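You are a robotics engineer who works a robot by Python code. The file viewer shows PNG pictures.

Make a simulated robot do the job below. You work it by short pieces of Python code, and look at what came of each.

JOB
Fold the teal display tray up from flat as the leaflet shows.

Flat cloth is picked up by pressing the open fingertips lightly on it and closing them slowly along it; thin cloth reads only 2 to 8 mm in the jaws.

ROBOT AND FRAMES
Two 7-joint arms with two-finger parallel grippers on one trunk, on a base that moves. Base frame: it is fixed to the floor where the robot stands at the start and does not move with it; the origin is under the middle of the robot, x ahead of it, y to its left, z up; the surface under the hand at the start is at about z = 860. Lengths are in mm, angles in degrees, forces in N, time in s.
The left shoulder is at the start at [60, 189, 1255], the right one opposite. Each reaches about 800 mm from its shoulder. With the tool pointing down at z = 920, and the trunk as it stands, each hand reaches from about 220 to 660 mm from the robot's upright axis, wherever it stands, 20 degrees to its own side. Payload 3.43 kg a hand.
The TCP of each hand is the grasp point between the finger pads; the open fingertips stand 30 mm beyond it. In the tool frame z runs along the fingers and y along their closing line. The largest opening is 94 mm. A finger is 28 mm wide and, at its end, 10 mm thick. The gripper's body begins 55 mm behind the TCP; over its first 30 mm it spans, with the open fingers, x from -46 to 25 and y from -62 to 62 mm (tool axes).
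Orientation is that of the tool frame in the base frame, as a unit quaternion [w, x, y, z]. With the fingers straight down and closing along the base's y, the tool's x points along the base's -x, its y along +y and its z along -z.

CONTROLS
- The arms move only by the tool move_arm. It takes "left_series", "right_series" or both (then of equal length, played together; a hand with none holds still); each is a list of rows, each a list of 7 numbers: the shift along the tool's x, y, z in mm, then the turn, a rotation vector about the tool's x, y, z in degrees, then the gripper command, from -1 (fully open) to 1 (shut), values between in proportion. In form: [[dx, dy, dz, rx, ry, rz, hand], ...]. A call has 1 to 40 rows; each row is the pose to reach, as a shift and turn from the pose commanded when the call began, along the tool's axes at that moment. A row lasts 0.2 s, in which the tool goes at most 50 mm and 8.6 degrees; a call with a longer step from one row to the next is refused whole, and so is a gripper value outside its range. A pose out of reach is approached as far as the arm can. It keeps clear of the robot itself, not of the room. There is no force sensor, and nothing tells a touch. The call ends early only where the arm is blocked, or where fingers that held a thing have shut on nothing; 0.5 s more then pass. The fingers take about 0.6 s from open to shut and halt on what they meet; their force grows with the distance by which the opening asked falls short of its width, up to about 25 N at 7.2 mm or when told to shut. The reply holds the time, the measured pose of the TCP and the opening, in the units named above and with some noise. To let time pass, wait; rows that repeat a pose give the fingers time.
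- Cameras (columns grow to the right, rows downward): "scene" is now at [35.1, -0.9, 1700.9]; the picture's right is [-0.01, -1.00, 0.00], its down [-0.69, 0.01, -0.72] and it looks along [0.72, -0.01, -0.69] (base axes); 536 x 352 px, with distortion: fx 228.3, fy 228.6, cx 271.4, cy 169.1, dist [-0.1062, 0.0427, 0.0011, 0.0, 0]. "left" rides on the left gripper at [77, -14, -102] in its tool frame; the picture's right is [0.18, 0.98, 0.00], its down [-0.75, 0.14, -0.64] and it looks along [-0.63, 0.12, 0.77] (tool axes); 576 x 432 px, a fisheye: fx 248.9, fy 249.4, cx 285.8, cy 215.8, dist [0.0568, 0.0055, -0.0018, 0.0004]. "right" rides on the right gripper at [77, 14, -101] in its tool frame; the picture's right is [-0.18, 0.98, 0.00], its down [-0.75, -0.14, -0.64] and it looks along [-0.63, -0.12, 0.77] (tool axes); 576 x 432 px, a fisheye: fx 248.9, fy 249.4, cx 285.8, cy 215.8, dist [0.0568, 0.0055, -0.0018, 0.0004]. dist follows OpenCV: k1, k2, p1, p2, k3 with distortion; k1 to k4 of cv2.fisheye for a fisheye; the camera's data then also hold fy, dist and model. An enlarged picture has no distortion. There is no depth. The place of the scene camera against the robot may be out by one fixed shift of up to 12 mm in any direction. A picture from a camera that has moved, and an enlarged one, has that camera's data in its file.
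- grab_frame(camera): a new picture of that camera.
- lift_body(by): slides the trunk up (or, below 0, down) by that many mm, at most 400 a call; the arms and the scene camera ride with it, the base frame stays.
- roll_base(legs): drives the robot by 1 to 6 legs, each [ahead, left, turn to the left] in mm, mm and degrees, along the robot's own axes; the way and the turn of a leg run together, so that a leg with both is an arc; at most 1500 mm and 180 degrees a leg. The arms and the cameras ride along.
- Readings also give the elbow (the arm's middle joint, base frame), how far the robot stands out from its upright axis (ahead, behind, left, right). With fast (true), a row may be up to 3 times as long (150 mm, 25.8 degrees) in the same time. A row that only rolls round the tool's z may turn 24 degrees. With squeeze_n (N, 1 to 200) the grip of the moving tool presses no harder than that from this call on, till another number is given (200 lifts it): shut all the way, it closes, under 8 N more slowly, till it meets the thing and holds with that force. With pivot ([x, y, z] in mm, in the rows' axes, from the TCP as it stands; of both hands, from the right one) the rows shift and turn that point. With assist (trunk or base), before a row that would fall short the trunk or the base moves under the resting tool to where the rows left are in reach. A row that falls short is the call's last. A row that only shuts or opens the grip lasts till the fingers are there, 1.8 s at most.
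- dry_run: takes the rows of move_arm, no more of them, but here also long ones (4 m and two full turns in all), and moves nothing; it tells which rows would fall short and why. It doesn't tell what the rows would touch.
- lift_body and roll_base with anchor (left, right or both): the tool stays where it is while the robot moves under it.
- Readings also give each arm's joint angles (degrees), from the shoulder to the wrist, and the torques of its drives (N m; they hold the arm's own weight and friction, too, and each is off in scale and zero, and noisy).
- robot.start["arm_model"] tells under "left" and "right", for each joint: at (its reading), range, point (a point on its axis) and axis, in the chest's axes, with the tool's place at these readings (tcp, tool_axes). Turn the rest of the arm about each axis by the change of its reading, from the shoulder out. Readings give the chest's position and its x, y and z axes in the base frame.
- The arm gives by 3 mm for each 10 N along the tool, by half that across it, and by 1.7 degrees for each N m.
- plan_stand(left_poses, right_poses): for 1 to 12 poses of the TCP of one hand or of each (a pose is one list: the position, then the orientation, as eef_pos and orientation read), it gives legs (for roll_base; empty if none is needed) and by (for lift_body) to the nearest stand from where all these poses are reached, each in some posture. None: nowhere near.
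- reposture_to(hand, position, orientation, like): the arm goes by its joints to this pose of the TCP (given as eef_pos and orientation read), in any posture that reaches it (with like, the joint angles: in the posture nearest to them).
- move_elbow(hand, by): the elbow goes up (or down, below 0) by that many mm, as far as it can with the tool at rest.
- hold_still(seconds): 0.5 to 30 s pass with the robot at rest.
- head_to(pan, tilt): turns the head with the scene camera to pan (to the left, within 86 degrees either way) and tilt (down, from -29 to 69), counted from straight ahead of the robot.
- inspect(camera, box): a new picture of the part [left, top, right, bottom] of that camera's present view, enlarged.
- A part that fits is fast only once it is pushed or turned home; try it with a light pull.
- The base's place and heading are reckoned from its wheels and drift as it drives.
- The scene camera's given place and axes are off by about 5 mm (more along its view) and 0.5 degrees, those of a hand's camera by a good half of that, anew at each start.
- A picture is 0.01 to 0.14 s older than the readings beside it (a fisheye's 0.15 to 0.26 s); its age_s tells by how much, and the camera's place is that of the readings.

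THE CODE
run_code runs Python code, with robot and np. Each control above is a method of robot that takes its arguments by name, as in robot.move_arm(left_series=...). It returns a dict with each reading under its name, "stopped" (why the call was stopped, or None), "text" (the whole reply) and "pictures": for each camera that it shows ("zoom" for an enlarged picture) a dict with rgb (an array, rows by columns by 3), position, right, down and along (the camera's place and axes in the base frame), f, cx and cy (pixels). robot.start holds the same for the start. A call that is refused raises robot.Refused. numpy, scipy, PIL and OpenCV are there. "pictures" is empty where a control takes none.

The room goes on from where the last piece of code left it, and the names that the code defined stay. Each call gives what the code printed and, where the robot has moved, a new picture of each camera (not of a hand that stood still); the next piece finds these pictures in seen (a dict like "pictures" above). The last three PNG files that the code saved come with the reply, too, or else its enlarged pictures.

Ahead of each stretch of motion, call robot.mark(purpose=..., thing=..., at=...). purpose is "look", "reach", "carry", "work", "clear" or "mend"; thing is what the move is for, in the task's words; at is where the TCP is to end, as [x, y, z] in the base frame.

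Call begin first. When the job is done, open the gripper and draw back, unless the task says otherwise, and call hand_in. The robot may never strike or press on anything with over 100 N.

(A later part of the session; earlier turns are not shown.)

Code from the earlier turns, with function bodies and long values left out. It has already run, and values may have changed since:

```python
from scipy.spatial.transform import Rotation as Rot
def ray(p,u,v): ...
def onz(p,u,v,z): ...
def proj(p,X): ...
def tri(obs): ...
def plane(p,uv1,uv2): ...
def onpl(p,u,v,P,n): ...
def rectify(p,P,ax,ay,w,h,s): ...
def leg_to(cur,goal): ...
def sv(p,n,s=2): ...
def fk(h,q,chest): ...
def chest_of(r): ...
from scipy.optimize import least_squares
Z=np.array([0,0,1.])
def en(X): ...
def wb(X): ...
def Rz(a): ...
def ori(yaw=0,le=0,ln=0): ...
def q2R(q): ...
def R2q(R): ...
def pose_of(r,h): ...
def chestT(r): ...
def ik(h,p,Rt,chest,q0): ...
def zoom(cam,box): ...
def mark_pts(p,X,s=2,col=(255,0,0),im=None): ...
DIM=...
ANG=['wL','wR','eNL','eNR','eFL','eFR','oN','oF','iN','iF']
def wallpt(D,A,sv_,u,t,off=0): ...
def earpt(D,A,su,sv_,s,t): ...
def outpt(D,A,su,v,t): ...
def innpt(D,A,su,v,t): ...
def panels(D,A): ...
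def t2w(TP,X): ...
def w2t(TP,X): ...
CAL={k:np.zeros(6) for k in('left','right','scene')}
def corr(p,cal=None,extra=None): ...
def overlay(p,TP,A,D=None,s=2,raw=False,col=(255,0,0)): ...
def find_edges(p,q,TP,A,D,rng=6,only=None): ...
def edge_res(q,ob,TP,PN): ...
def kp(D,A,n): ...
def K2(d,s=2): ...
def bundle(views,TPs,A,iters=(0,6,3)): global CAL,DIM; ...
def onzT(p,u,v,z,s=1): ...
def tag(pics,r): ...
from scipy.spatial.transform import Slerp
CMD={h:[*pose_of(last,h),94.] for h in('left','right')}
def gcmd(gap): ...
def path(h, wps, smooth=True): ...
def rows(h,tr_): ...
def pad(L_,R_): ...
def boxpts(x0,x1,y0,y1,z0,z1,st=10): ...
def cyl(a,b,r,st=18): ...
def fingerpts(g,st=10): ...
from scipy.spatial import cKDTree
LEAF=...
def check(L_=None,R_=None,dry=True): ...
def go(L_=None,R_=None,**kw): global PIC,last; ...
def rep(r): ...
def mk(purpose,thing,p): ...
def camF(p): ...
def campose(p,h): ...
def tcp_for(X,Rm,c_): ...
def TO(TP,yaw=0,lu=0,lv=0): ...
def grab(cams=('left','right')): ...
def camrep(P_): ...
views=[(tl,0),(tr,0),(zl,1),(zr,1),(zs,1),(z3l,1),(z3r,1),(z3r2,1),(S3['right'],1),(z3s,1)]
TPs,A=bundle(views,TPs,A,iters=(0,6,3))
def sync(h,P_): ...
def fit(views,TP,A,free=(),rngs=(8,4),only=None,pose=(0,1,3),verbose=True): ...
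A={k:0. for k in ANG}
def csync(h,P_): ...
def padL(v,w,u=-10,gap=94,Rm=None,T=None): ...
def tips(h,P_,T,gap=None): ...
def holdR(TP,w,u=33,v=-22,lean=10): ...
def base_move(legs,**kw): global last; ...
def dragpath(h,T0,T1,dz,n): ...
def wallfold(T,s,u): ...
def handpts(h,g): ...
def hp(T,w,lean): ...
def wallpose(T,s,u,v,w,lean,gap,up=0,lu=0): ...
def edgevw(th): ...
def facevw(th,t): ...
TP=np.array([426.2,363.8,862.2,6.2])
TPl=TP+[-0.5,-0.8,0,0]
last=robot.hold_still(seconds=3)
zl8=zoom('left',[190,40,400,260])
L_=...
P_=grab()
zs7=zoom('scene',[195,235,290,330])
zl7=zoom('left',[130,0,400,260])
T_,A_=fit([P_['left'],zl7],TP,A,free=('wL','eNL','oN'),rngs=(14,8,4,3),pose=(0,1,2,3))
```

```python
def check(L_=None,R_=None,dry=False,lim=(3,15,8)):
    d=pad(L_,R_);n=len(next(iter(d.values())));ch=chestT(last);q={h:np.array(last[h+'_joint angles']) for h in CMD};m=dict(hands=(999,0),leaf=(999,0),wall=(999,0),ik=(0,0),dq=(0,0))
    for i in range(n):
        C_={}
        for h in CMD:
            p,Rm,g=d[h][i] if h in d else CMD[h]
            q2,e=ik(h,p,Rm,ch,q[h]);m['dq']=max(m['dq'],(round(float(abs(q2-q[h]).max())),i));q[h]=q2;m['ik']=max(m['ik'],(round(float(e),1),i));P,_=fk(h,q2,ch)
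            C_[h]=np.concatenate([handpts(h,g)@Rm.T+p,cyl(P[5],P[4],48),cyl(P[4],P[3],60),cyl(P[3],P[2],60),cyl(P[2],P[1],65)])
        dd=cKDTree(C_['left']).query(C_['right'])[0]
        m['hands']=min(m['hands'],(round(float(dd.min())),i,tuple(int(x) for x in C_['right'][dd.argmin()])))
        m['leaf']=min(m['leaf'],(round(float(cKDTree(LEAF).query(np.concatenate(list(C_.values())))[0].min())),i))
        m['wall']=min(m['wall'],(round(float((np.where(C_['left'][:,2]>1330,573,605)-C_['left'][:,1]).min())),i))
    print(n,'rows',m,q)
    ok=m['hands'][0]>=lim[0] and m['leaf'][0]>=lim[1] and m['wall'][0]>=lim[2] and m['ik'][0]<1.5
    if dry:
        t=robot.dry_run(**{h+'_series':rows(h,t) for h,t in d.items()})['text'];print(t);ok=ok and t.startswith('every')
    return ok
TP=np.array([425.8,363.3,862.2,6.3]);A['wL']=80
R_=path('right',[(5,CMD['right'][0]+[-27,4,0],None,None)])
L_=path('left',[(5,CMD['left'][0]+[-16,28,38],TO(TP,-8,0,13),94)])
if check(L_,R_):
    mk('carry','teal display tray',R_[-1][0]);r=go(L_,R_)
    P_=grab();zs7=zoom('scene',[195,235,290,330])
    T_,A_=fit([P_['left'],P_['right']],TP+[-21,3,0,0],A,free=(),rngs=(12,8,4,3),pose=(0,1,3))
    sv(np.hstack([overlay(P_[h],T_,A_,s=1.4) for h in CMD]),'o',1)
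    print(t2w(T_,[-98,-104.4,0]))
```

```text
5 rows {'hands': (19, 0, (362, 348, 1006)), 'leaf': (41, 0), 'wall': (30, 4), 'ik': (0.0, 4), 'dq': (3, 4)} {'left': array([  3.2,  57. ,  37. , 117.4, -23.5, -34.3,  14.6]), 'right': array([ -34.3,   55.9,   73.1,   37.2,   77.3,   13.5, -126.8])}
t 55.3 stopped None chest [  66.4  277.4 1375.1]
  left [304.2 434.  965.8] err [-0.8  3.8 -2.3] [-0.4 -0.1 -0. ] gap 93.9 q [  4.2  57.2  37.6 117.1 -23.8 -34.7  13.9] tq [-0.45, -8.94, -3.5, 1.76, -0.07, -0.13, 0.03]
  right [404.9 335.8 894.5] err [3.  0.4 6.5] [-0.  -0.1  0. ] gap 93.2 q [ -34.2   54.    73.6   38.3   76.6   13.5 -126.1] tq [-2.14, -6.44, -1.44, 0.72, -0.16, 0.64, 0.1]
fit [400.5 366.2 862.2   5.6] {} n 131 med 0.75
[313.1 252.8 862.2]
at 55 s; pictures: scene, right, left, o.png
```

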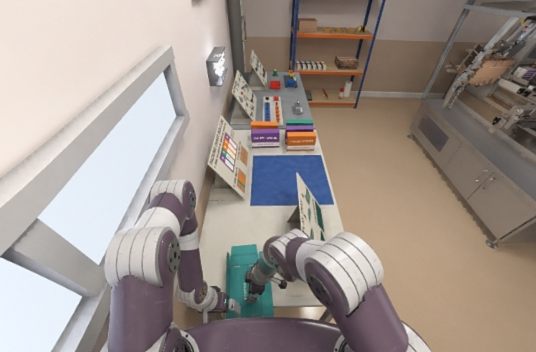

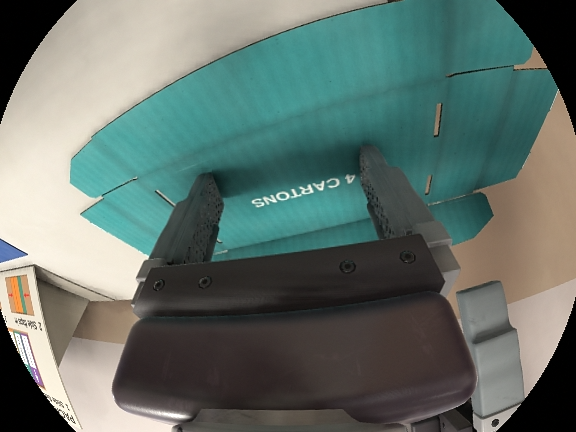

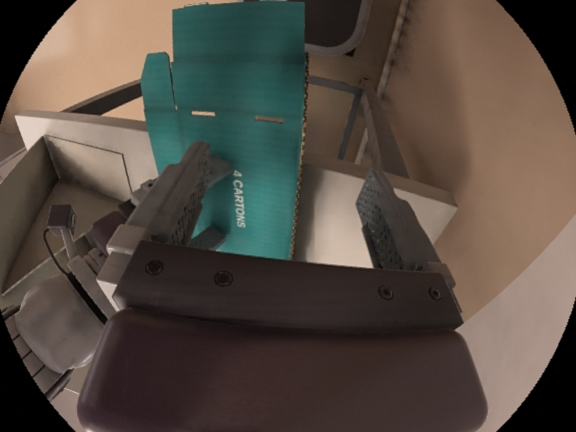

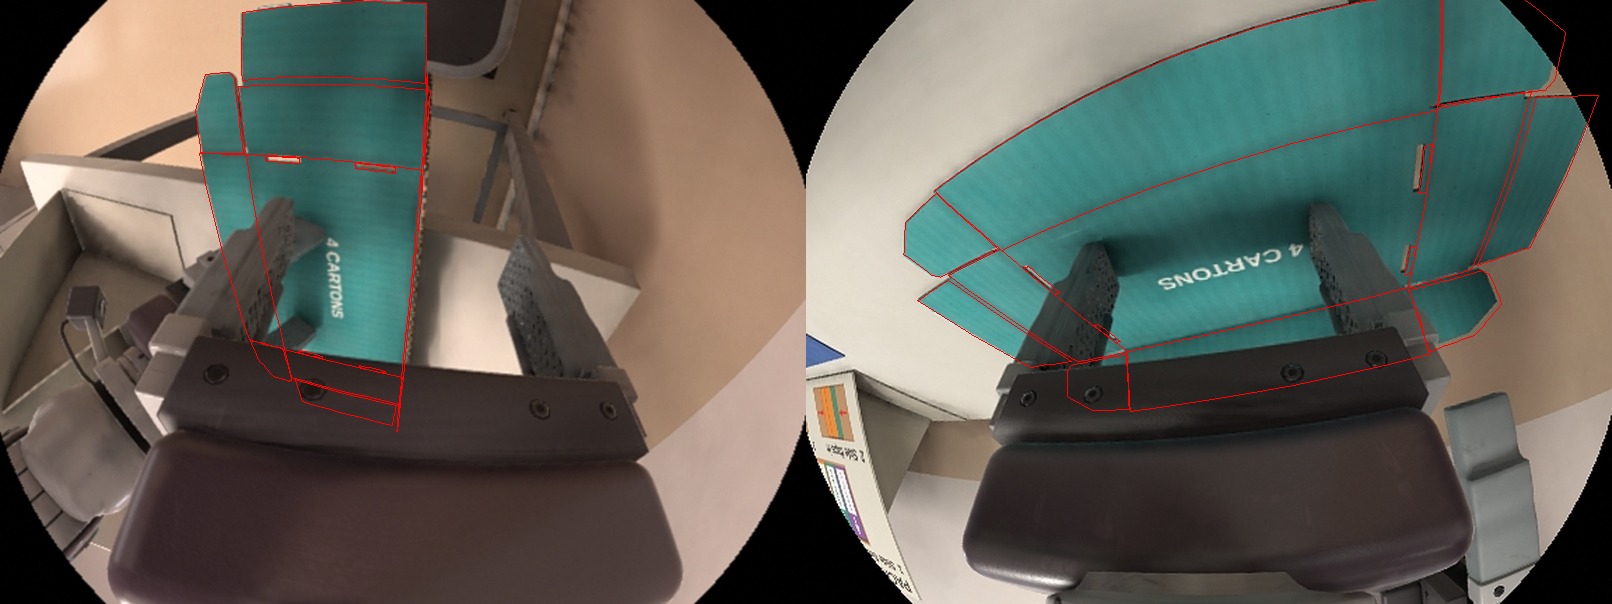

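```python
TP=np.array([401.2,366.2,862.2,5.6])
def holdL(T,w,u=28,v=31,lean=17):
    Rm=TO(T,-90,0,lean);return tcp_for(t2w(T,[u,v,w]),Rm,[14,0,30]),Rm
sync('left',P_)
CMD['right'][0]=CMD['right'][0]+[2.5,0.5,0]
u0=-95
R_=path('right',[(2,CMD['right'][0]+[-4,-2,22],None,None),(9,*wallpose(TP,-1,u0,112,20,16,94))])
L_=path('left',[(4,t2w(TP,[-55,72,105]),TO(TP,-38,0,12),None),(5,*holdL(TP,45,24,30),None),(2,*holdL(TP,7),None),(2,*holdL(TP,-6),None)])
R2=path('right',[(11,*R_[-1]),(3,*wallpose(TP,-1,u0,109,-1.5,18,94,18))])[11:]+wallfold(TP,-1,u0)[:6]+[wallpose(TP,-1,u0,*edgevw(60),17,70,15),wallpose(TP,-1,u0,*edgevw(73),18,56,17)]+[wallpose(TP,-1,u0+4,*facevw(th,t),ln,g) for th,t,g,ln in[(90,26,42,19),(107,28,30,20),(123,28,26,21),(137,28,24,22),(145,28,24,22)]]
check(L_,R_,dry=True);check(L_,R_+R2,dry=True)
```

```text
13 rows {'hands': (1, 7, (362, 361, 1013)), 'leaf': (24, 9), 'wall': (27, 0), 'ik': (0.0, 12), 'dq': (7, 7)} {'left': array([ -2.5,  74.5,  24.9,  89.4, -57.2, -20.1, -26.3]), 'right': array([-35.1,  33.5,  90. ,  56.1, 118.5,  15.8, -88.7])}
every row is in reach
27 rows {'hands': (1, 7, (362, 361, 1013)), 'leaf': (24, 9), 'wall': (27, 0), 'ik': (0.0, 26), 'dq': (7, 7)} {'left': array([ -2.5,  74.5,  24.9,  89.4, -57.2, -20.1, -26.3]), 'right': array([-37.7,  40.6,  87.1,  50.9, 119.5,  21.3, -86.8])}
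every row is in reach
at 55 s; pictures: scene
```

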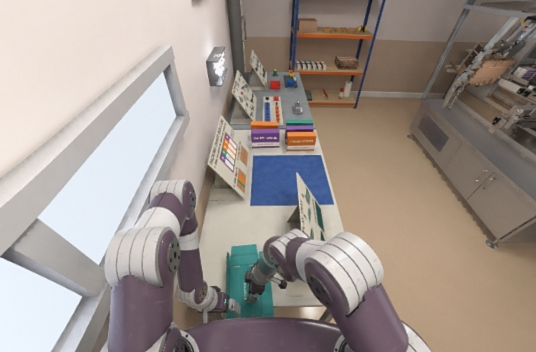

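```python
R_=path('right',[(2,CMD['right'][0]+[-12,-4,22],None,None),(8,*wallpose(TP,-1,u0,112,20,16,94))])
L_=path('left',[(5,t2w(TP,[-35,78,108]),TO(TP,-48,0,12),None),(4,*holdL(TP,62,20,45,16),None),(2,*holdL(TP,28,28,31),None),(1,*holdL(TP,7),None),(2,*holdL(TP,-6),None)])
for i in range(5,11): L_[i]=(L_[i][0],Slerp([4,10],Rot.from_matrix([TO(TP,-48,0,12),holdL(TP,0)[1]]))(i).as_matrix(),94.)
if check(L_,R_,dry=True,lim=(12,15,8)):
    mk('reach','right long wall of the tray',R_[-1][0]);r=go(L_,R_)
    P_=grab();camrep(P_)
    T_,A_=fit([P_['left'],P_['right']],TP,A,free=('wL',),rngs=(8,4,3),pose=(0,1,3))
    Tr,_=fit([P_['right']],TP,A,free=('wL',),rngs=(8,4,3),pose=(0,1,2,3));print(tips('right',P_,Tr))
    sv(np.hstack([overlay(P_[h],T_,A_,s=1.4) for h in CMD]),'o',1)
```

```text
14 rows {'hands': (17, 4, (342, 361, 1035)), 'leaf': (26, 8), 'wall': (21, 0), 'ik': (0.0, 13), 'dq': (7, 1)} {'left': array([ -2.5,  74.5,  25. ,  89.4, -57.3, -20.1, -26.2]), 'right': array([-35.1,  33.4,  90.3,  55.8, 118.2,  15.8, -88.4])}
every row is in reach
Traceback (most recent call last):
  File "code51", line 6, in <module>
    mk('reach','right long wall of the tray',R_[-1][0]);r=go(L_,R_)
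                                                          ~~^^^^^^^
  File "code19", line 53, in go
    d=pad(L_,R_);r=robot.move_arm(**{h+'_series':rows(h,t) for h,t in d.items()},**kw);last=r;PIC=tag(r['pictures'],r);LOG.append(r)
                   ~~~~~~~~~~~~~~^^^^^^^^^^^^^^^^^^^^^^^^^^^^^^^^^^^^^^^^^^^^^^^^^^^^^
Refused: row 3 steps farther than a row can; nothing moved
at 55 s; pictures: scene
```

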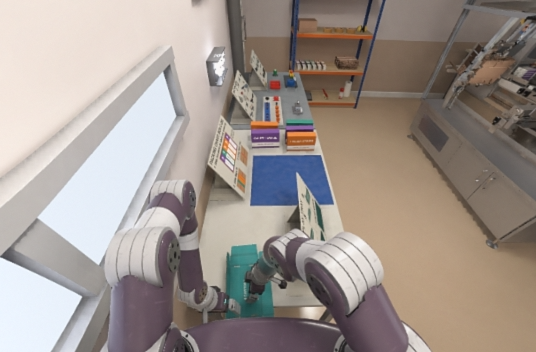

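```python
def evenrot(h,tr_,i0=0,i1=None):
    i1=len(tr_)-1 if i1 is None else i1
    R0=CMD[h][1] if i0==0 else tr_[i0-1][1]
    sl=Slerp([i0-1,i1],Rot.from_matrix([R0,tr_[i1][1]]))
    return [(p,sl(i).as_matrix() if i0<=i<=i1 else Rm,g) for i,(p,Rm,g) in enumerate(tr_)]
def steps(h,tr_):
    t=[CMD[h]]+list(tr_)
    return max(np.linalg.norm(t[i+1][0]-t[i][0]) for i in range(len(tr_))),max(np.degrees(Rot.from_matrix(t[i][1].T@t[i+1][1]).magnitude()) for i in range(len(tr_)))
R_=evenrot('right',path('right',[(1,CMD['right'][0]+[0,0,13],None,None),(1,CMD['right'][0]+[-12,-4,26],None,None),(10,*wallpose(TP,-1,u0,112,20,16,94))]),1)
print(steps('right',R_),steps('left',L_))
if check(L_,R_,dry=True,lim=(12,15,8)):
    mk('reach','right long wall of the tray',R_[-1][0]);r=go(L_,R_)
    P_=grab();camrep(P_)
    T_,A_=fit([P_['left'],P_['right']],TP,A,free=('wL',),rngs=(8,4,3),pose=(0,1,3))
    Tr,_=fit([P_['right']],TP,A,free=('wL',),rngs=(8,4,3),pose=(0,1,2,3));print(tips('right',P_,Tr))
    sv(np.hstack([overlay(P_[h],T_,A_,s=1.4) for h in CMD]),'o',1)
```

```text
(np.float64(18.138357147217054), np.float64(7.322834308715607)) (np.float64(21.0), np.float64(8.143646792560055))
14 rows {'hands': (17, 3, (336, 373, 989)), 'leaf': (28, 11), 'wall': (21, 0), 'ik': (0.0, 13), 'dq': (7, 1)} {'left': array([ -2.5,  74.5,  25. ,  89.4, -57.3, -20.1, -26.2]), 'right': array([-35.1,  33.3,  90.5,  55.6, 117.8,  15.7, -88. ])}
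every row is in reach
t 59.0 stopped None chest [  65.2  277.7 1375. ]
  left [429.4 393.1 893.7] err [ 2.9 -2.1  4.7] [ 0.2 -0.1 -0.2] gap 93.9 q [ -2.8  74.8  21.9  91.9 -57.  -19.8 -26.3] tq [0.54, -7.85, -2.97, -0.31, 0.33, 0.78, -0.1]
  right [312.  282.9 922.3] err [-2.   0.7 -1.7] [ 0.2 -0.1 -0. ] gap 94.0 q [-35.6  35.8  85.5  60.6 126.4  17.3 -96.3] tq [-0.26, -10.29, -5.05, -0.92, -0.06, 0.36, 0.07]
 cam left [429.9 393.7 894.1] err [ 3.4 -1.5  5.1] [ 0.3 -0.  -0.2]
 cam right [312.8 283.8 923.3] err [-1.2  1.6 -0.7] [ 0.3 -0.1 -0.1]
fit [399.4 370.  862.2   6.2] {'wL': 85.9} n 116 med 0.88
fit [400.1 368.6 861.6   5.5] {'wL': 84.2} n 60 med 0.21
[[-109.   -22.4   46. ]
 [ -81.   -22.4   46. ]
 [-109.  -112.7   19.7]
 [ -81.  -112.7   19.7]]
at 59 s; pictures: scene, right, left, o.png
```

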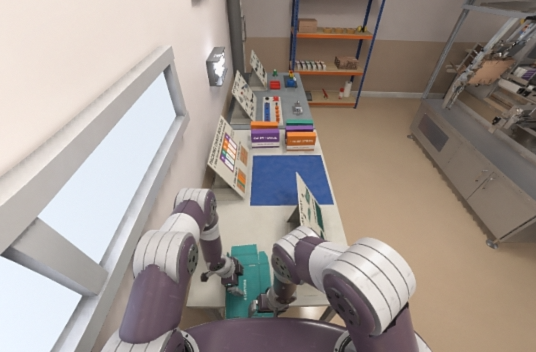

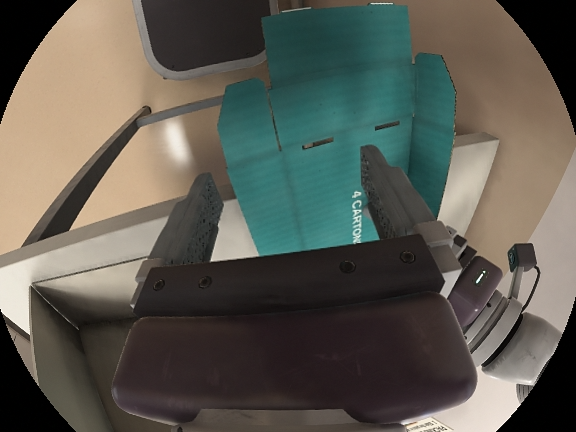

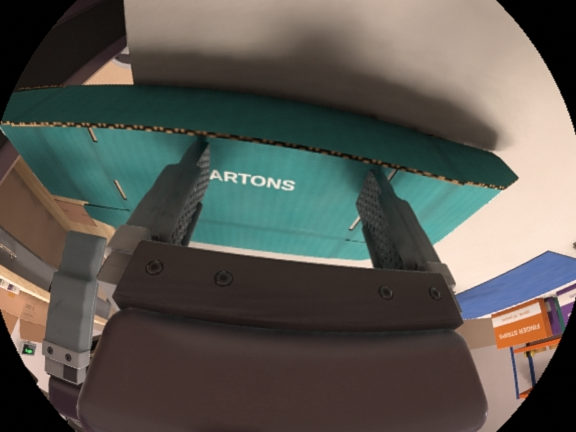

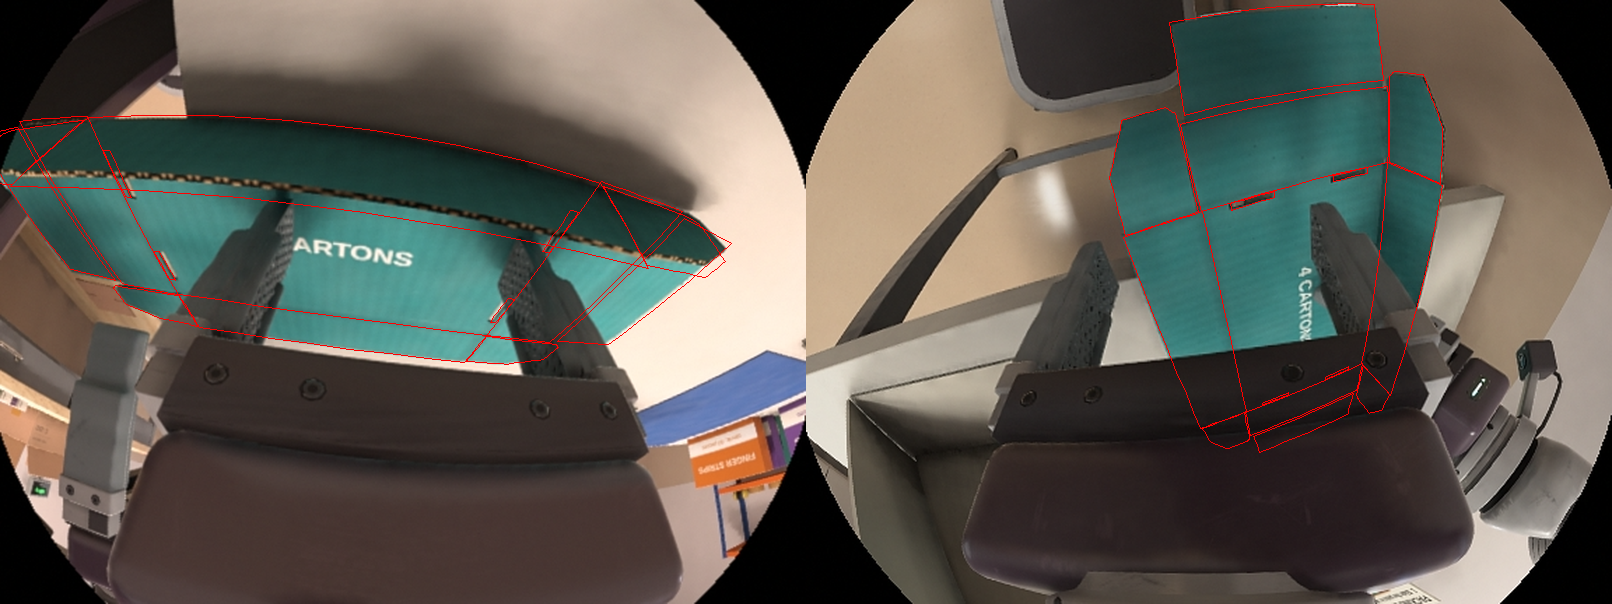

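```python
R_=path('right',[(3,*wallpose(TP,-1,u0,108.5,-1.5,18,94,18))])+wallfold(TP,-1,u0)[:6]+[wallpose(TP,-1,u0+1,*edgevw(60),17,70,15),wallpose(TP,-1,u0+2,*edgevw(73),18,56,17)]+[wallpose(TP,-1,u0+4,*facevw(th,t),ln,g) for th,t,g,ln in[(90,26,42,19),(107,28,30,20),(123,28,26,21),(137,28,24,22),(143,28,24,22)]]
if check(None,R_,dry=True):
    mk('work','right long wall of the tray',R_[-1][0]);r=go(None,R_)
    P_=grab();A['wR']=138;zr8=zoom('right',[180,40,400,260])
    T_,A_=fit([P_['right'],zr8],Tr,A,free=('wR','wL','oN'),rngs=(8,4,3),pose=(0,1,2,3));print(tips('right',P_,T_))
    overlay(zr8,T_,A_,s=1.5).save('o1.png')
```

```text
16 rows {'hands': (15, 15, (356, 359, 986)), 'leaf': (27, 2), 'wall': (42, 0), 'ik': (0.0, 15), 'dq': (4, 2)} {'left': array([ -2.6,  75.9,  22.2,  91. , -56.7, -20.3, -26.7]), 'right': array([-37.4,  43.2,  80.9,  57.3, 124.6,  22.7, -92.8])}
every row is in reach
t 62.6 stopped None chest [  65.5  278.1 1375. ]
  left [428.7 394.8 893.6] err [ 2.2 -0.4  4.6] [ 0.5 -0.  -0.7] gap 93.9 q [ -2.8  74.7  22.   92.  -57.  -19.6 -26.8] tq [-0.05, -8.58, -3.25, -0.02, 0.41, -0.24, 0.13]
  right [312.6 318.2 914. ] err [-1.9  0.3  1.4] [-0.   0.   0.1] gap 25.9 q [-38.1  41.4  83.   56.2 124.1  22.3 -91.4] tq [-0.81, -10.34, -5.35, -1.82, 0.01, 0.74, 0.09]
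fit [399.5 368.1 859.8   4.7] {'wR': 129.4, 'wL': 81.5, 'oN': -0.7} n 70 med 0.35
[[-104.   -20.7   31. ]
 [ -76.   -20.3   30.9]
 [-103.7  -44.7   21.3]
 [ -75.7  -44.3   21.2]]
at 63 s; pictures: scene, right, o1.png
```

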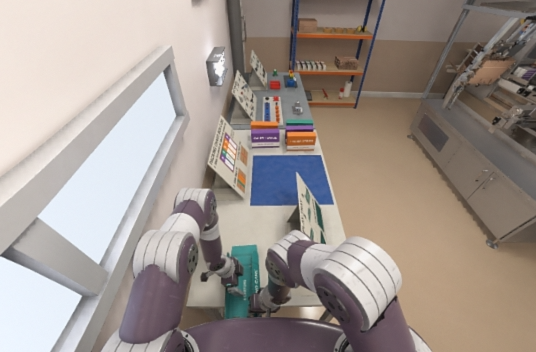

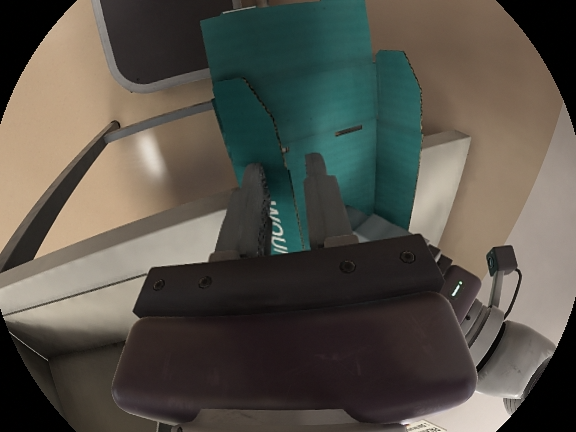

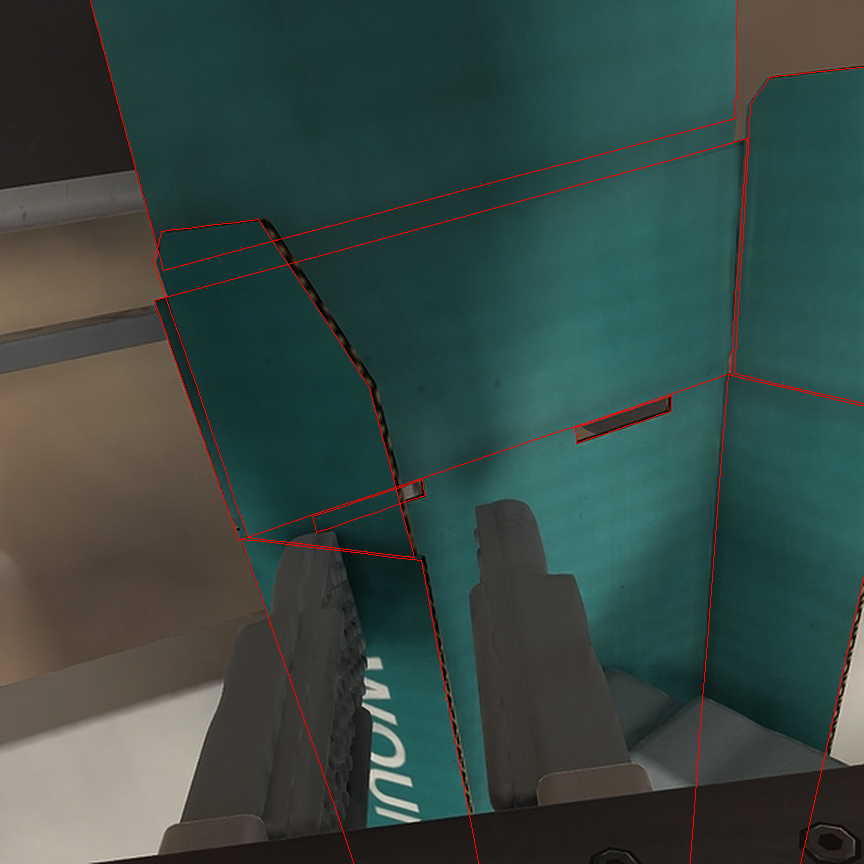

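```python
Vv=Rz(5)@[0,1,0]
r=go(None,path('right',[(2,CMD['right'][0]+Vv*3.5-Z*3.5,None,None)]))
last=robot.hold_still(seconds=3.5)
P_=grab();A['wR']=139;zr8=zoom('right',[180,40,400,260])
T_,A_=fit([P_['right'],zr8],T_,A,free=('wR','wL','oN'),rngs=(8,4,3),pose=(0,1,2,3));print(tips('right',P_,T_))
TP=np.array([400.5,367.5,862.2,T_[3]])
def tippose(T,u,v,w,gap,yaw=0,lu=0,lv=0):
    Rm=TO(T,yaw,lu,lv);return tcp_for(t2w(T,[u,v,w]),Rm,[0,0,30]),Rm,gap
R_=[wallpose(TP,-1,-92,*facevw(122,32),20,28),wallpose(TP,-1,-95,*facevw(98,39),16,30),wallpose(TP,-1,-102,*facevw(76,52),12,28),tippose(TP,-118,-78,54,10,0,0,-7),tippose(TP,-137,-88,44,0,0,0,-3),tippose(TP,-148,-88,28,0),tippose(TP,-150,-87,19,0)]
if check(None,R_,dry=True):
    mk('reach','near right ear of the tray',R_[-1][0]);r=go(None,R_)
    P_=grab();A['wR']=80;zr8=zoom('right',[230,70,470,270]);zs7=zoom('scene',[195,235,290,330])
    T_,A_=fit([P_['right'],zr8,zs7],TP,A,free=('wR','wL','oN'),rngs=(8,4,3),pose=(0,1,2,3));print(tips('right',P_,T_))
    overlay(zr8,T_,A_,s=1.5).save('o1.png');overlay(zs7,T_,A_).save('os.png')
```

```text
t 63.4 stopped None chest [  65.7  277.7 1375.1]
  left [428.7 394.8 893.6] err [ 2.2 -0.4  4.6] [ 0.5 -0.  -0.7] gap 93.9 q [ -2.8  74.6  22.1  91.9 -56.8 -19.5 -26.9] tq [-0.54, -8.36, -3.87, -0.53, 0.29, -0.49, 0.26]
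  right [312.9 322.  912. ] err [-1.3  0.7  2.9] [-0.2 -0.1 -0.2] gap 23.5 q [-38.8  42.   83.   55.4 124.8  22.  -91.3] tq [-1.82, -10.37, -4.71, -1.38, -0.16, 1.18, 0.06]
fit [399.9 369.5 859.9   4.8] {'wR': 135.8, 'wL': 81.5, 'oN': -0.7} n 66 med 0.41
[[-104.7  -19.8   27.8]
 [ -76.7  -19.5   27.8]
 [-104.5  -41.5   19.1]
 [ -76.5  -41.2   19.1]]
7 rows {'hands': (17, 0, (354, 360, 995)), 'leaf': (42, 0), 'wall': (42, 0), 'ik': (1.2, 6), 'dq': (20, 5)} {'left': array([ -2.6,  75.8,  22.3,  91. , -56.5, -20.3, -26.9]), 'right': array([ -52.8,   33. ,   93. ,   55.2,  162. ,    1. , -113.8])}
right hand would fall short: row 6, 7 (row 6: the arm would meet the robot's body; short by 4.0 mm and 1.0 degrees; another posture of the arm reaches the last pose; with assist the robot looks for a place from which the rows are in reach)
at 67 s; pictures: scene, 182_zoom.png
```

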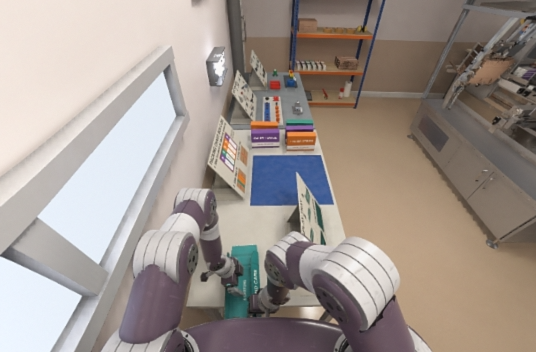

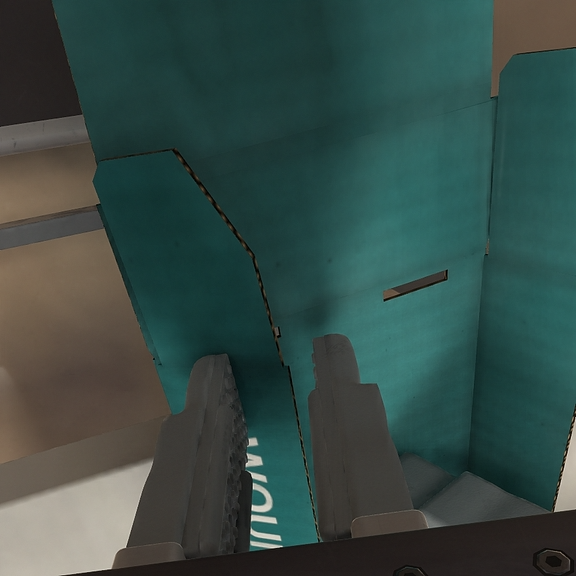

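```python
R_=[wallpose(TP,-1,-92,*facevw(122,32),20,28),wallpose(TP,-1,-95,*facevw(98,39),16,30),wallpose(TP,-1,-102,*facevw(76,52),12,28,0,2),tippose(TP,-118,-78,55,10,0,4,-8),tippose(TP,-137,-88,46,0,0,6,-5),tippose(TP,-147,-88,29,0,0,7,-4),tippose(TP,-149,-86,20,0,0,7,-4)]
def earsweep(T,su,s,lu0=0,lv0=0,lu1=0,lv1=0,uend=85,yaw=0):
    P=[(149,80,12),(147,78,36),(141,78,60),(130,78,78),(116,78,84),(103,78,84),(92,79,82),(uend,80,80)]
    return [tippose(T,su*u,s*v,20-2*i/7,g,yaw,lu0+(lu1-lu0)*(i+1)/8,lv0+(lv1-lv0)*(i+1)/8) for i,(u,v,g) in enumerate(P)]
if check(None,R_+earsweep(TP,-1,-1,7,-4,2,-2),dry=True):
    mk('reach','near right ear of the tray',R_[-1][0]);r=go(None,R_)
    P_=grab();A['wR']=80;zr8=zoom('right',[230,70,470,270]);zs7=zoom('scene',[195,235,290,330])
    T_,A_=fit([P_['right'],zr8,zs7],TP,A,free=('wR','wL','oN'),rngs=(8,4,3),pose=(0,1,2,3));print(tips('right',P_,T_))
    overlay(zr8,T_,A_,s=1.5).save('o1.png');overlay(zs7,T_,A_).save('os.png')
```

```text
15 rows {'hands': (17, 0, (354, 360, 995)), 'leaf': (42, 0), 'wall': (42, 0), 'ik': (0.0, 14), 'dq': (7, 2)} {'left': array([ -2.6,  75.8,  22.3,  91. , -56.5, -20.3, -26.9]), 'right': array([-41.4,  48.5,  64.7,  68.8, 119.5,   3.2, -82.6])}
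every row is in reach
t 68.8 stopped None chest [  64.6  277.4 1373.2]
  left [428.5 395.  893.6] err [ 2.1 -0.2  4.6] [ 0.4 -0.1 -0.6] gap 93.9 q [ -2.8  74.7  22.   92.  -57.1 -19.6 -26.7] tq [-0.02, -7.69, -3.53, -0.4, 0.31, -0.03, 0.23]
  right [257.5 266.4 912.9] err [-5.6 -1.1  1. ] [0.2 0.2 0.1] gap 0.2 q [-45.9  41.4  76.6  69.1 120.4   9.  -79.5] tq [0.14, -10.71, -4.42, -0.4, 0.04, 0.18, 0.01]
fit [400.2 369.5 853.8   5.3] {'wR': 80.1, 'wL': 76.5, 'oN': 2.2} n 110 med 0.72
[[-167.9  -88.1   31.3]
 [-140.2  -88.3   27.8]
 [-167.9  -88.3   31.2]
 [-140.2  -88.5   27.8]]
at 69 s; pictures: scene, right, o1.png, os.png
```

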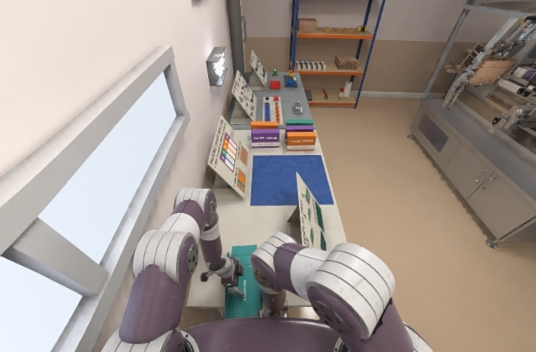

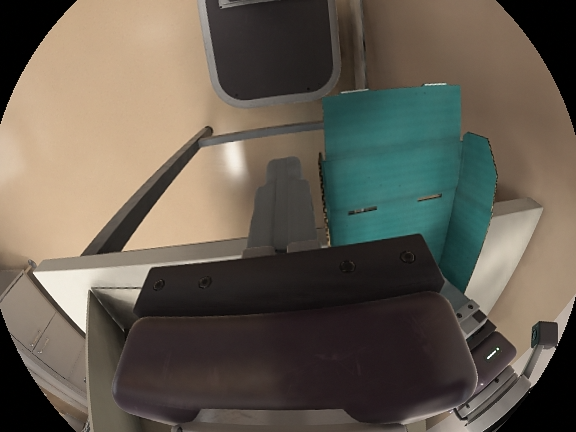

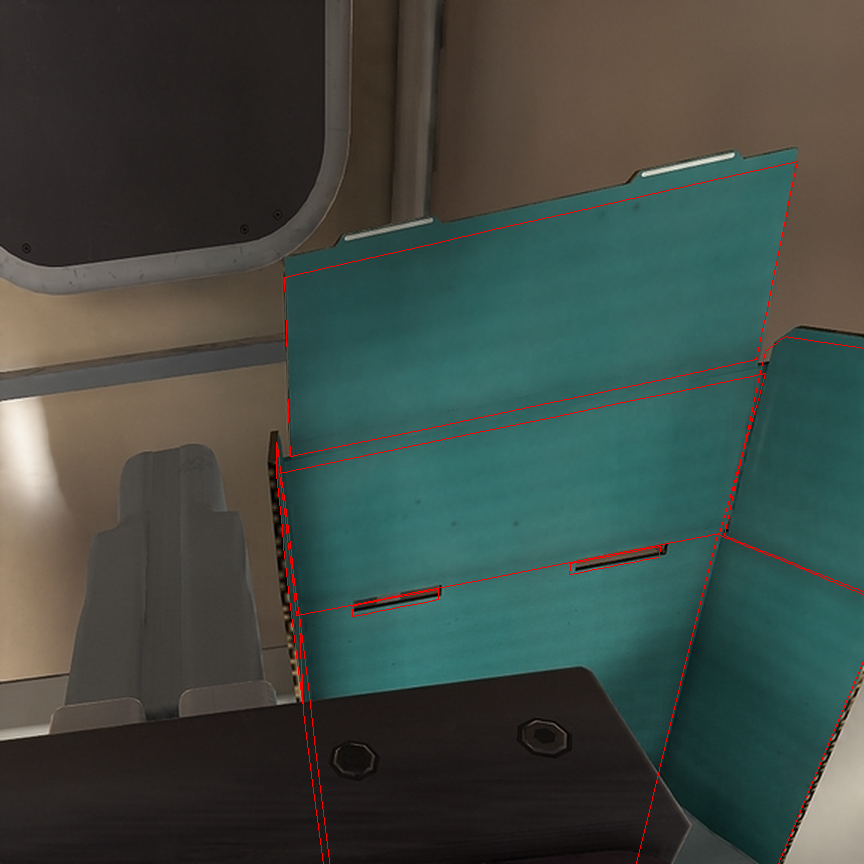

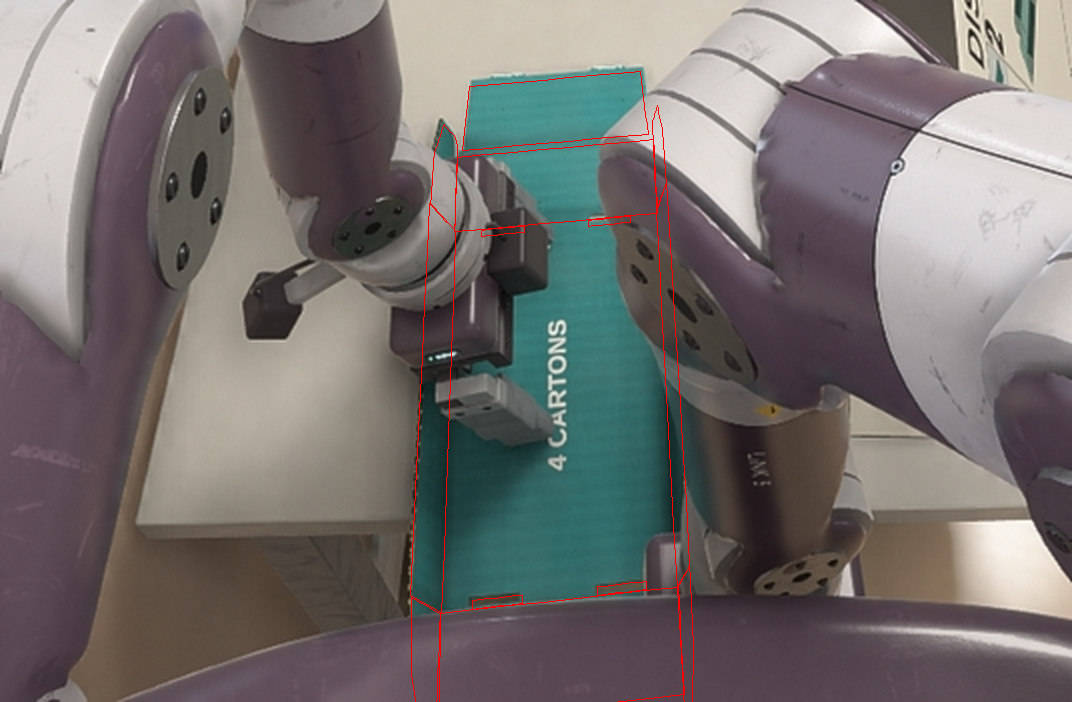

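```python
camrep(P_)
zr8['kp']=K2(dict(flapNR=(284,255),flapNL=(797,148),slotNR=(397,602),slotNL=(618,560)),1.5)
T_,A_=fit([P_['right'],zr8],TP,A,free=('wR','wL','oN'),rngs=(0,4,3),pose=(0,1,2,3));print(tips('right',P_,T_))
sync('right',P_);TP=np.array([T_[0],T_[1],862.,T_[3]])
R_=earsweep(TP,-1,-1,7,-4,2,-2,uend=87)
if abs(T_[2]-861)<3.5 and check(None,R_,dry=True):
    mk('work','near right ear of the tray',R_[-1][0]);r=go(None,R_)
    P_=grab();A['eNR']=135;zr8=zoom('right',[250,70,470,270])
    T_,A_=fit([P_['right'],zr8],TP,A,free=('wR','wL','oN'),rngs=(6,3),pose=(0,1,3));print(tips('right',P_,T_))
    overlay(zr8,T_,A_,s=1.5).save('o1.png');sv(zoom('left',[0,80,220,280]),'zl',1.5)
```

```text
cam left [429.3 394.6 894.8] err [ 2.8 -0.6  5.8] [ 0.4 -0.1 -0.7]
 cam right [258.8 265.4 912.9] err [-4.2 -2.1  1. ] [ 0.1  0.2 -0.1]
fit [397.  368.2 856.4   4.9] {'wR': 79.7, 'wL': 81.0, 'oN': -0.4} n 120 med 0.48
[[-164.   -88.4   28.6]
 [-136.3  -88.4   25.1]
 [-164.   -88.6   28.6]
 [-136.3  -88.6   25.1]]
at 69 s; pictures: none, as the robot has not moved
```

```python
overlay(zr8,T_,A_,s=2).save('o1.png')
zl=zoom('left',[0,80,220,280])
Tl,Al=fit([P_['left']],[400.5,367.5,862,5],A_,free=('wL',),rngs=(6,3),pose=(0,1,2,3))
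p,Rm=campose(P_['right'],'right');X=np.array([[sx*14,sy*10,30] for sx in(-1,1) for sy in(-1,0,1)])@Rm.T+p
mark_pts(corr(zl),X,2,(255,255,0),overlay(zl,Tl,Al)).save('zl.png')
```

```text
fit [398.6 369.  860.3   5.2] {'wL': 81.0} n 62 med 0.47
at 69 s; pictures: o1.png, zl.png
```

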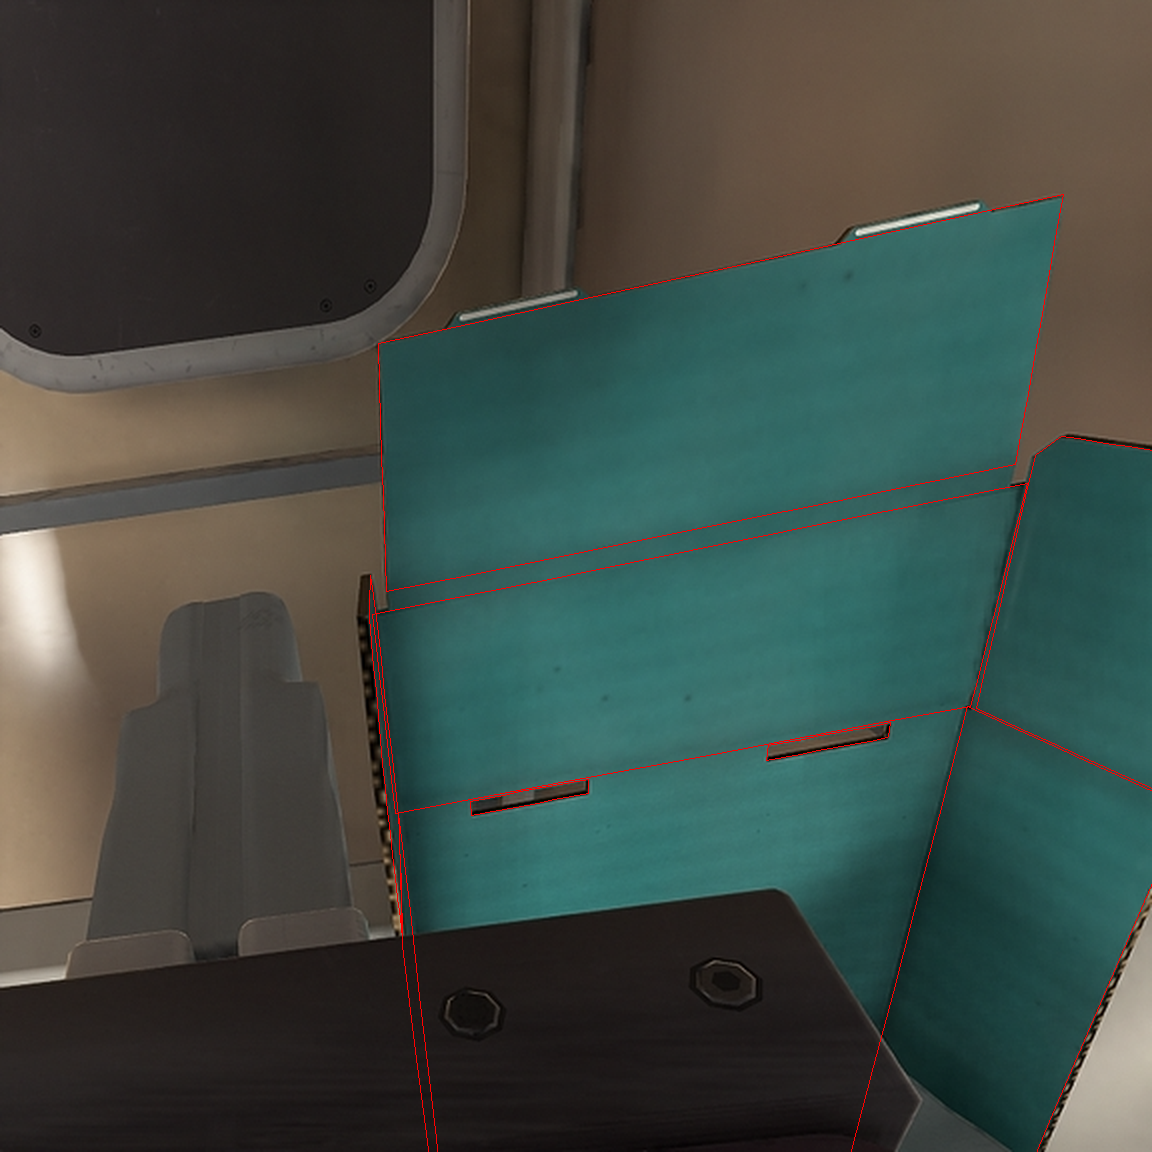

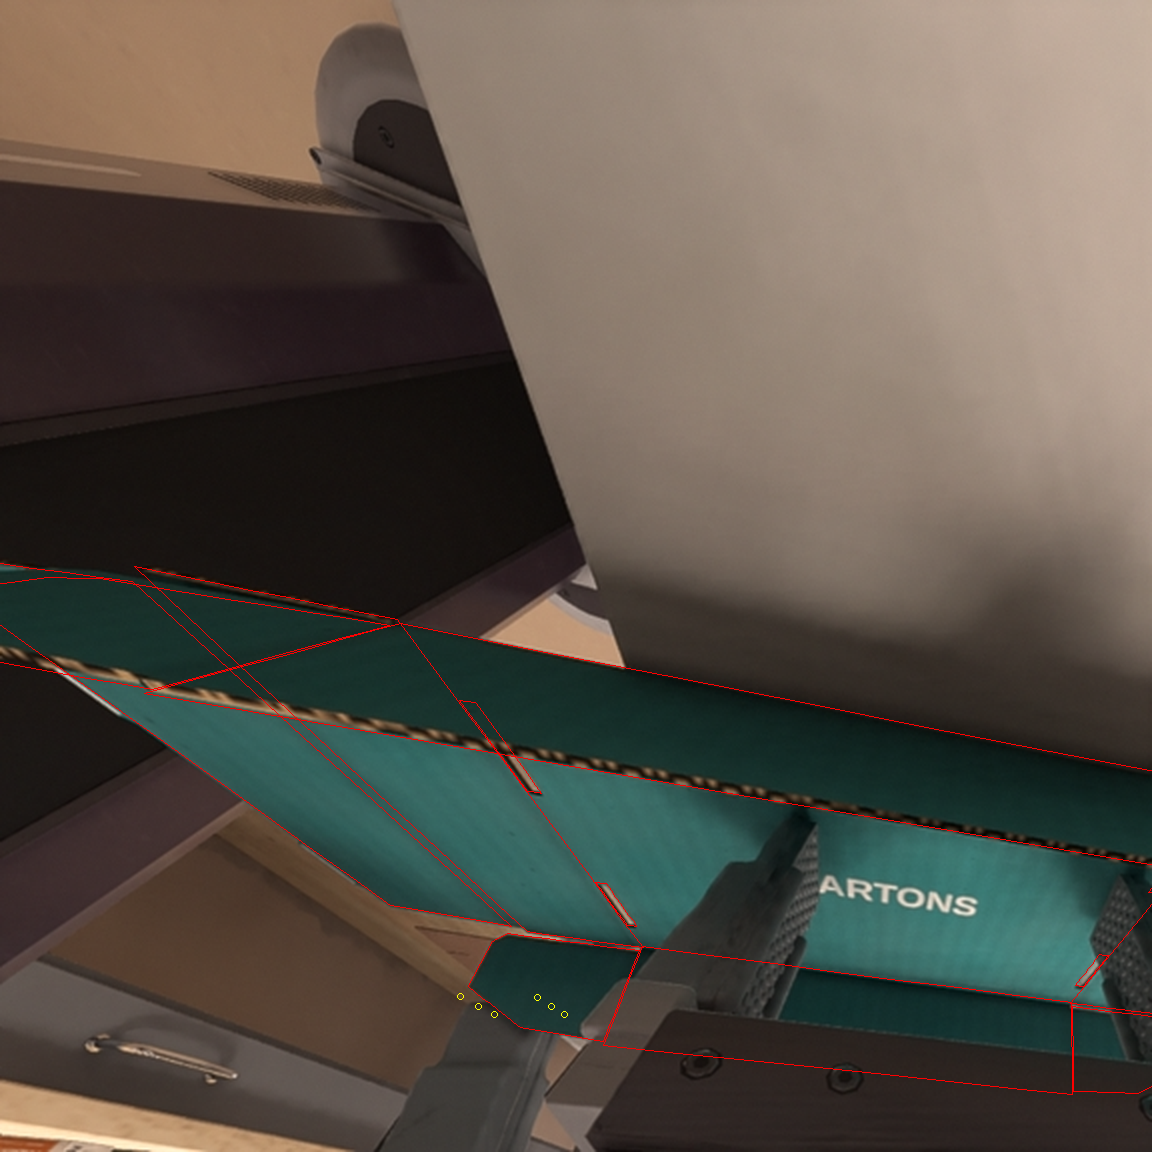

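```python
import inspect as _i
DIM0=dict(DIM);CAL0={k:v.copy() for k,v in CAL.items()}
_ls=least_squares
def least_squares(f,x,**kw):
    if len(x)>60:
        iz=len([k for k in DIM if k not in('a','t0','c')])+10+18+6
        return _ls(lambda y:np.r_[f(y),[(y[iz]-863.2)/.4]*4],x,**kw)
    return _ls(f,x,**kw)
TPs2,_=bundle(views,TPs,{k:0. for k in ANG},iters=(4,3)) if views[2][0].get('kp') else (None,None)
least_squares=_ls
T_,A_=fit([P_['right'],zr8],TP,A,free=('wR','wL','oN'),rngs=(0,4,3),pose=(0,1,2,3));print(tips('right',P_,T_))
Tl,Al=fit([P_['left']],[399,368,862,5],A_,free=('wL',),rngs=(6,3),pose=(0,1,2,3));print(tips('left',P_,Tl))
```

```text
4 149.33243953000505 1202
3 120.79887263005881 1223
{'a': 98.0, 'b': 60.9, 'aw': 98.0, 'H': 43.4, 'ae': 98.5, 't0': 2.0, 'Le': 56.0, 'c': 4.0, 't2': 26.2, 's3': 31.2, 't3': 39.9, 't4': 42.0, 'bo': 61.6, 'Ho': 46.5, 'bi0': 58.5, 'bi1': 55.4, 'Hi': 46.7, 'su0': 93.8, 'su1': 97.6, 'sv0': 19.3, 'sv1': 45.1}
{'wL': -0.1, 'wR': -0.0, 'eNL': -0.1, 'eNR': 0.1, 'eFL': -0.2, 'eFR': 0.2, 'oN': -0.2, 'oF': -0.2, 'iN': 0.5, 'iF': 0.7}
{'left': array([-2.3, -1.9,  4.4, -0.2, -0.4,  0.1]), 'right': array([ 3.7, -0. , -5. ,  0. , -0.1,  0.1]), 'scene': array([ 4.7, -4.1, -5.8, -0.4,  0.3,  0.2])}
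[[538.7 439.7 863.1  14. ]
 [539.8 443.5 863.   14.1]]
[13.7 47.4]
fit [397.1 368.  857.5   4.8] {'wR': 79.7, 'wL': 81.1, 'oN': -0.5} n 119 med 0.47
[[-164.   -88.4   27.5]
 [-136.2  -88.3   24. ]
 [-164.   -88.6   27.5]
 [-136.2  -88.5   24. ]]
fit [398.3 369.7 861.1   5.3] {'wL': 81.1} n 58 med 0.52
[[ 80.2  26.4   1.1]
 [ 80.   -0.4   9. ]
 [-13.7  27.1   0.9]
 [-13.9   0.3   8.9]]
at 69 s; pictures: none, as the robot has not moved
```

```python
TP=np.array([397.5,368.3,859.5,5.0]);A.update(wL=81,wR=80,oN=-1,eNL=1)
R_=earsweep(TP,-1,-1,7,-4,2,-2,uend=87)
if check(None,R_,dry=True):
    mk('work','near right ear of the tray',R_[-1][0]);r=go(None,R_)
    P_=grab();A['eNR']=135;zr8=zoom('right',[250,70,470,270])
    T_,A_=fit([P_['right'],zr8],TP,A,free=('wL','oN'),rngs=(6,3),pose=(0,1,2,3),only=['iN','wL','eNL','sNL','sNR']);print(tips('right',P_,T_))
    overlay(zr8,T_,A_,s=1.5).save('o1.png');overlay(zoom('left',[40,90,240,270]),T_,A_,s=1.5).save('zl.png')
```

```text
8 rows {'hands': (20, 7, (361, 344, 962)), 'leaf': (61, 7), 'wall': (42, 0), 'ik': (0.0, 7), 'dq': (3, 5)} {'left': array([ -2.5,  75.6,  22.1,  91.3, -56.9, -20.2, -26.6]), 'right': array([-42.1,  47.9,  66.3,  67.7, 117.2,   3.2, -79.8])}
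every row is in reach
t 71.0 stopped None chest [  64.6  277.1 1373.1]
  left [428.6 394.9 893.6] err [ 2.1 -0.3  4.6] [ 0.4 -0.1 -0.5] gap 93.9 q [ -2.8  74.7  22.   92.  -57.  -19.7 -26.7] tq [0.03, -8.31, -3.43, -0.45, 0.35, 0.03, 0.12]
  right [321.9 282.4 906.6] err [ 3.   2.3 -0.9] [-0.2 -0.  -0. ] gap 79.5 q [-42.6  48.8  65.   67.8 115.2   2.9 -77.4] tq [-0.27, -12.44, -5.25, -1.17, 0.05, 0.0, 0.06]
fit [399.6 368.3 860.6   5. ] {'wL': 80.4, 'oN': -0.3} n 59 med 0.37
[[ -99.7  -38.2   17.8]
 [ -71.7  -38.2   16.8]
 [ -99.6 -117.7   15.4]
 [ -71.6 -117.6   14.4]]
at 71 s; pictures: scene, right, o1.png, zl.png
```

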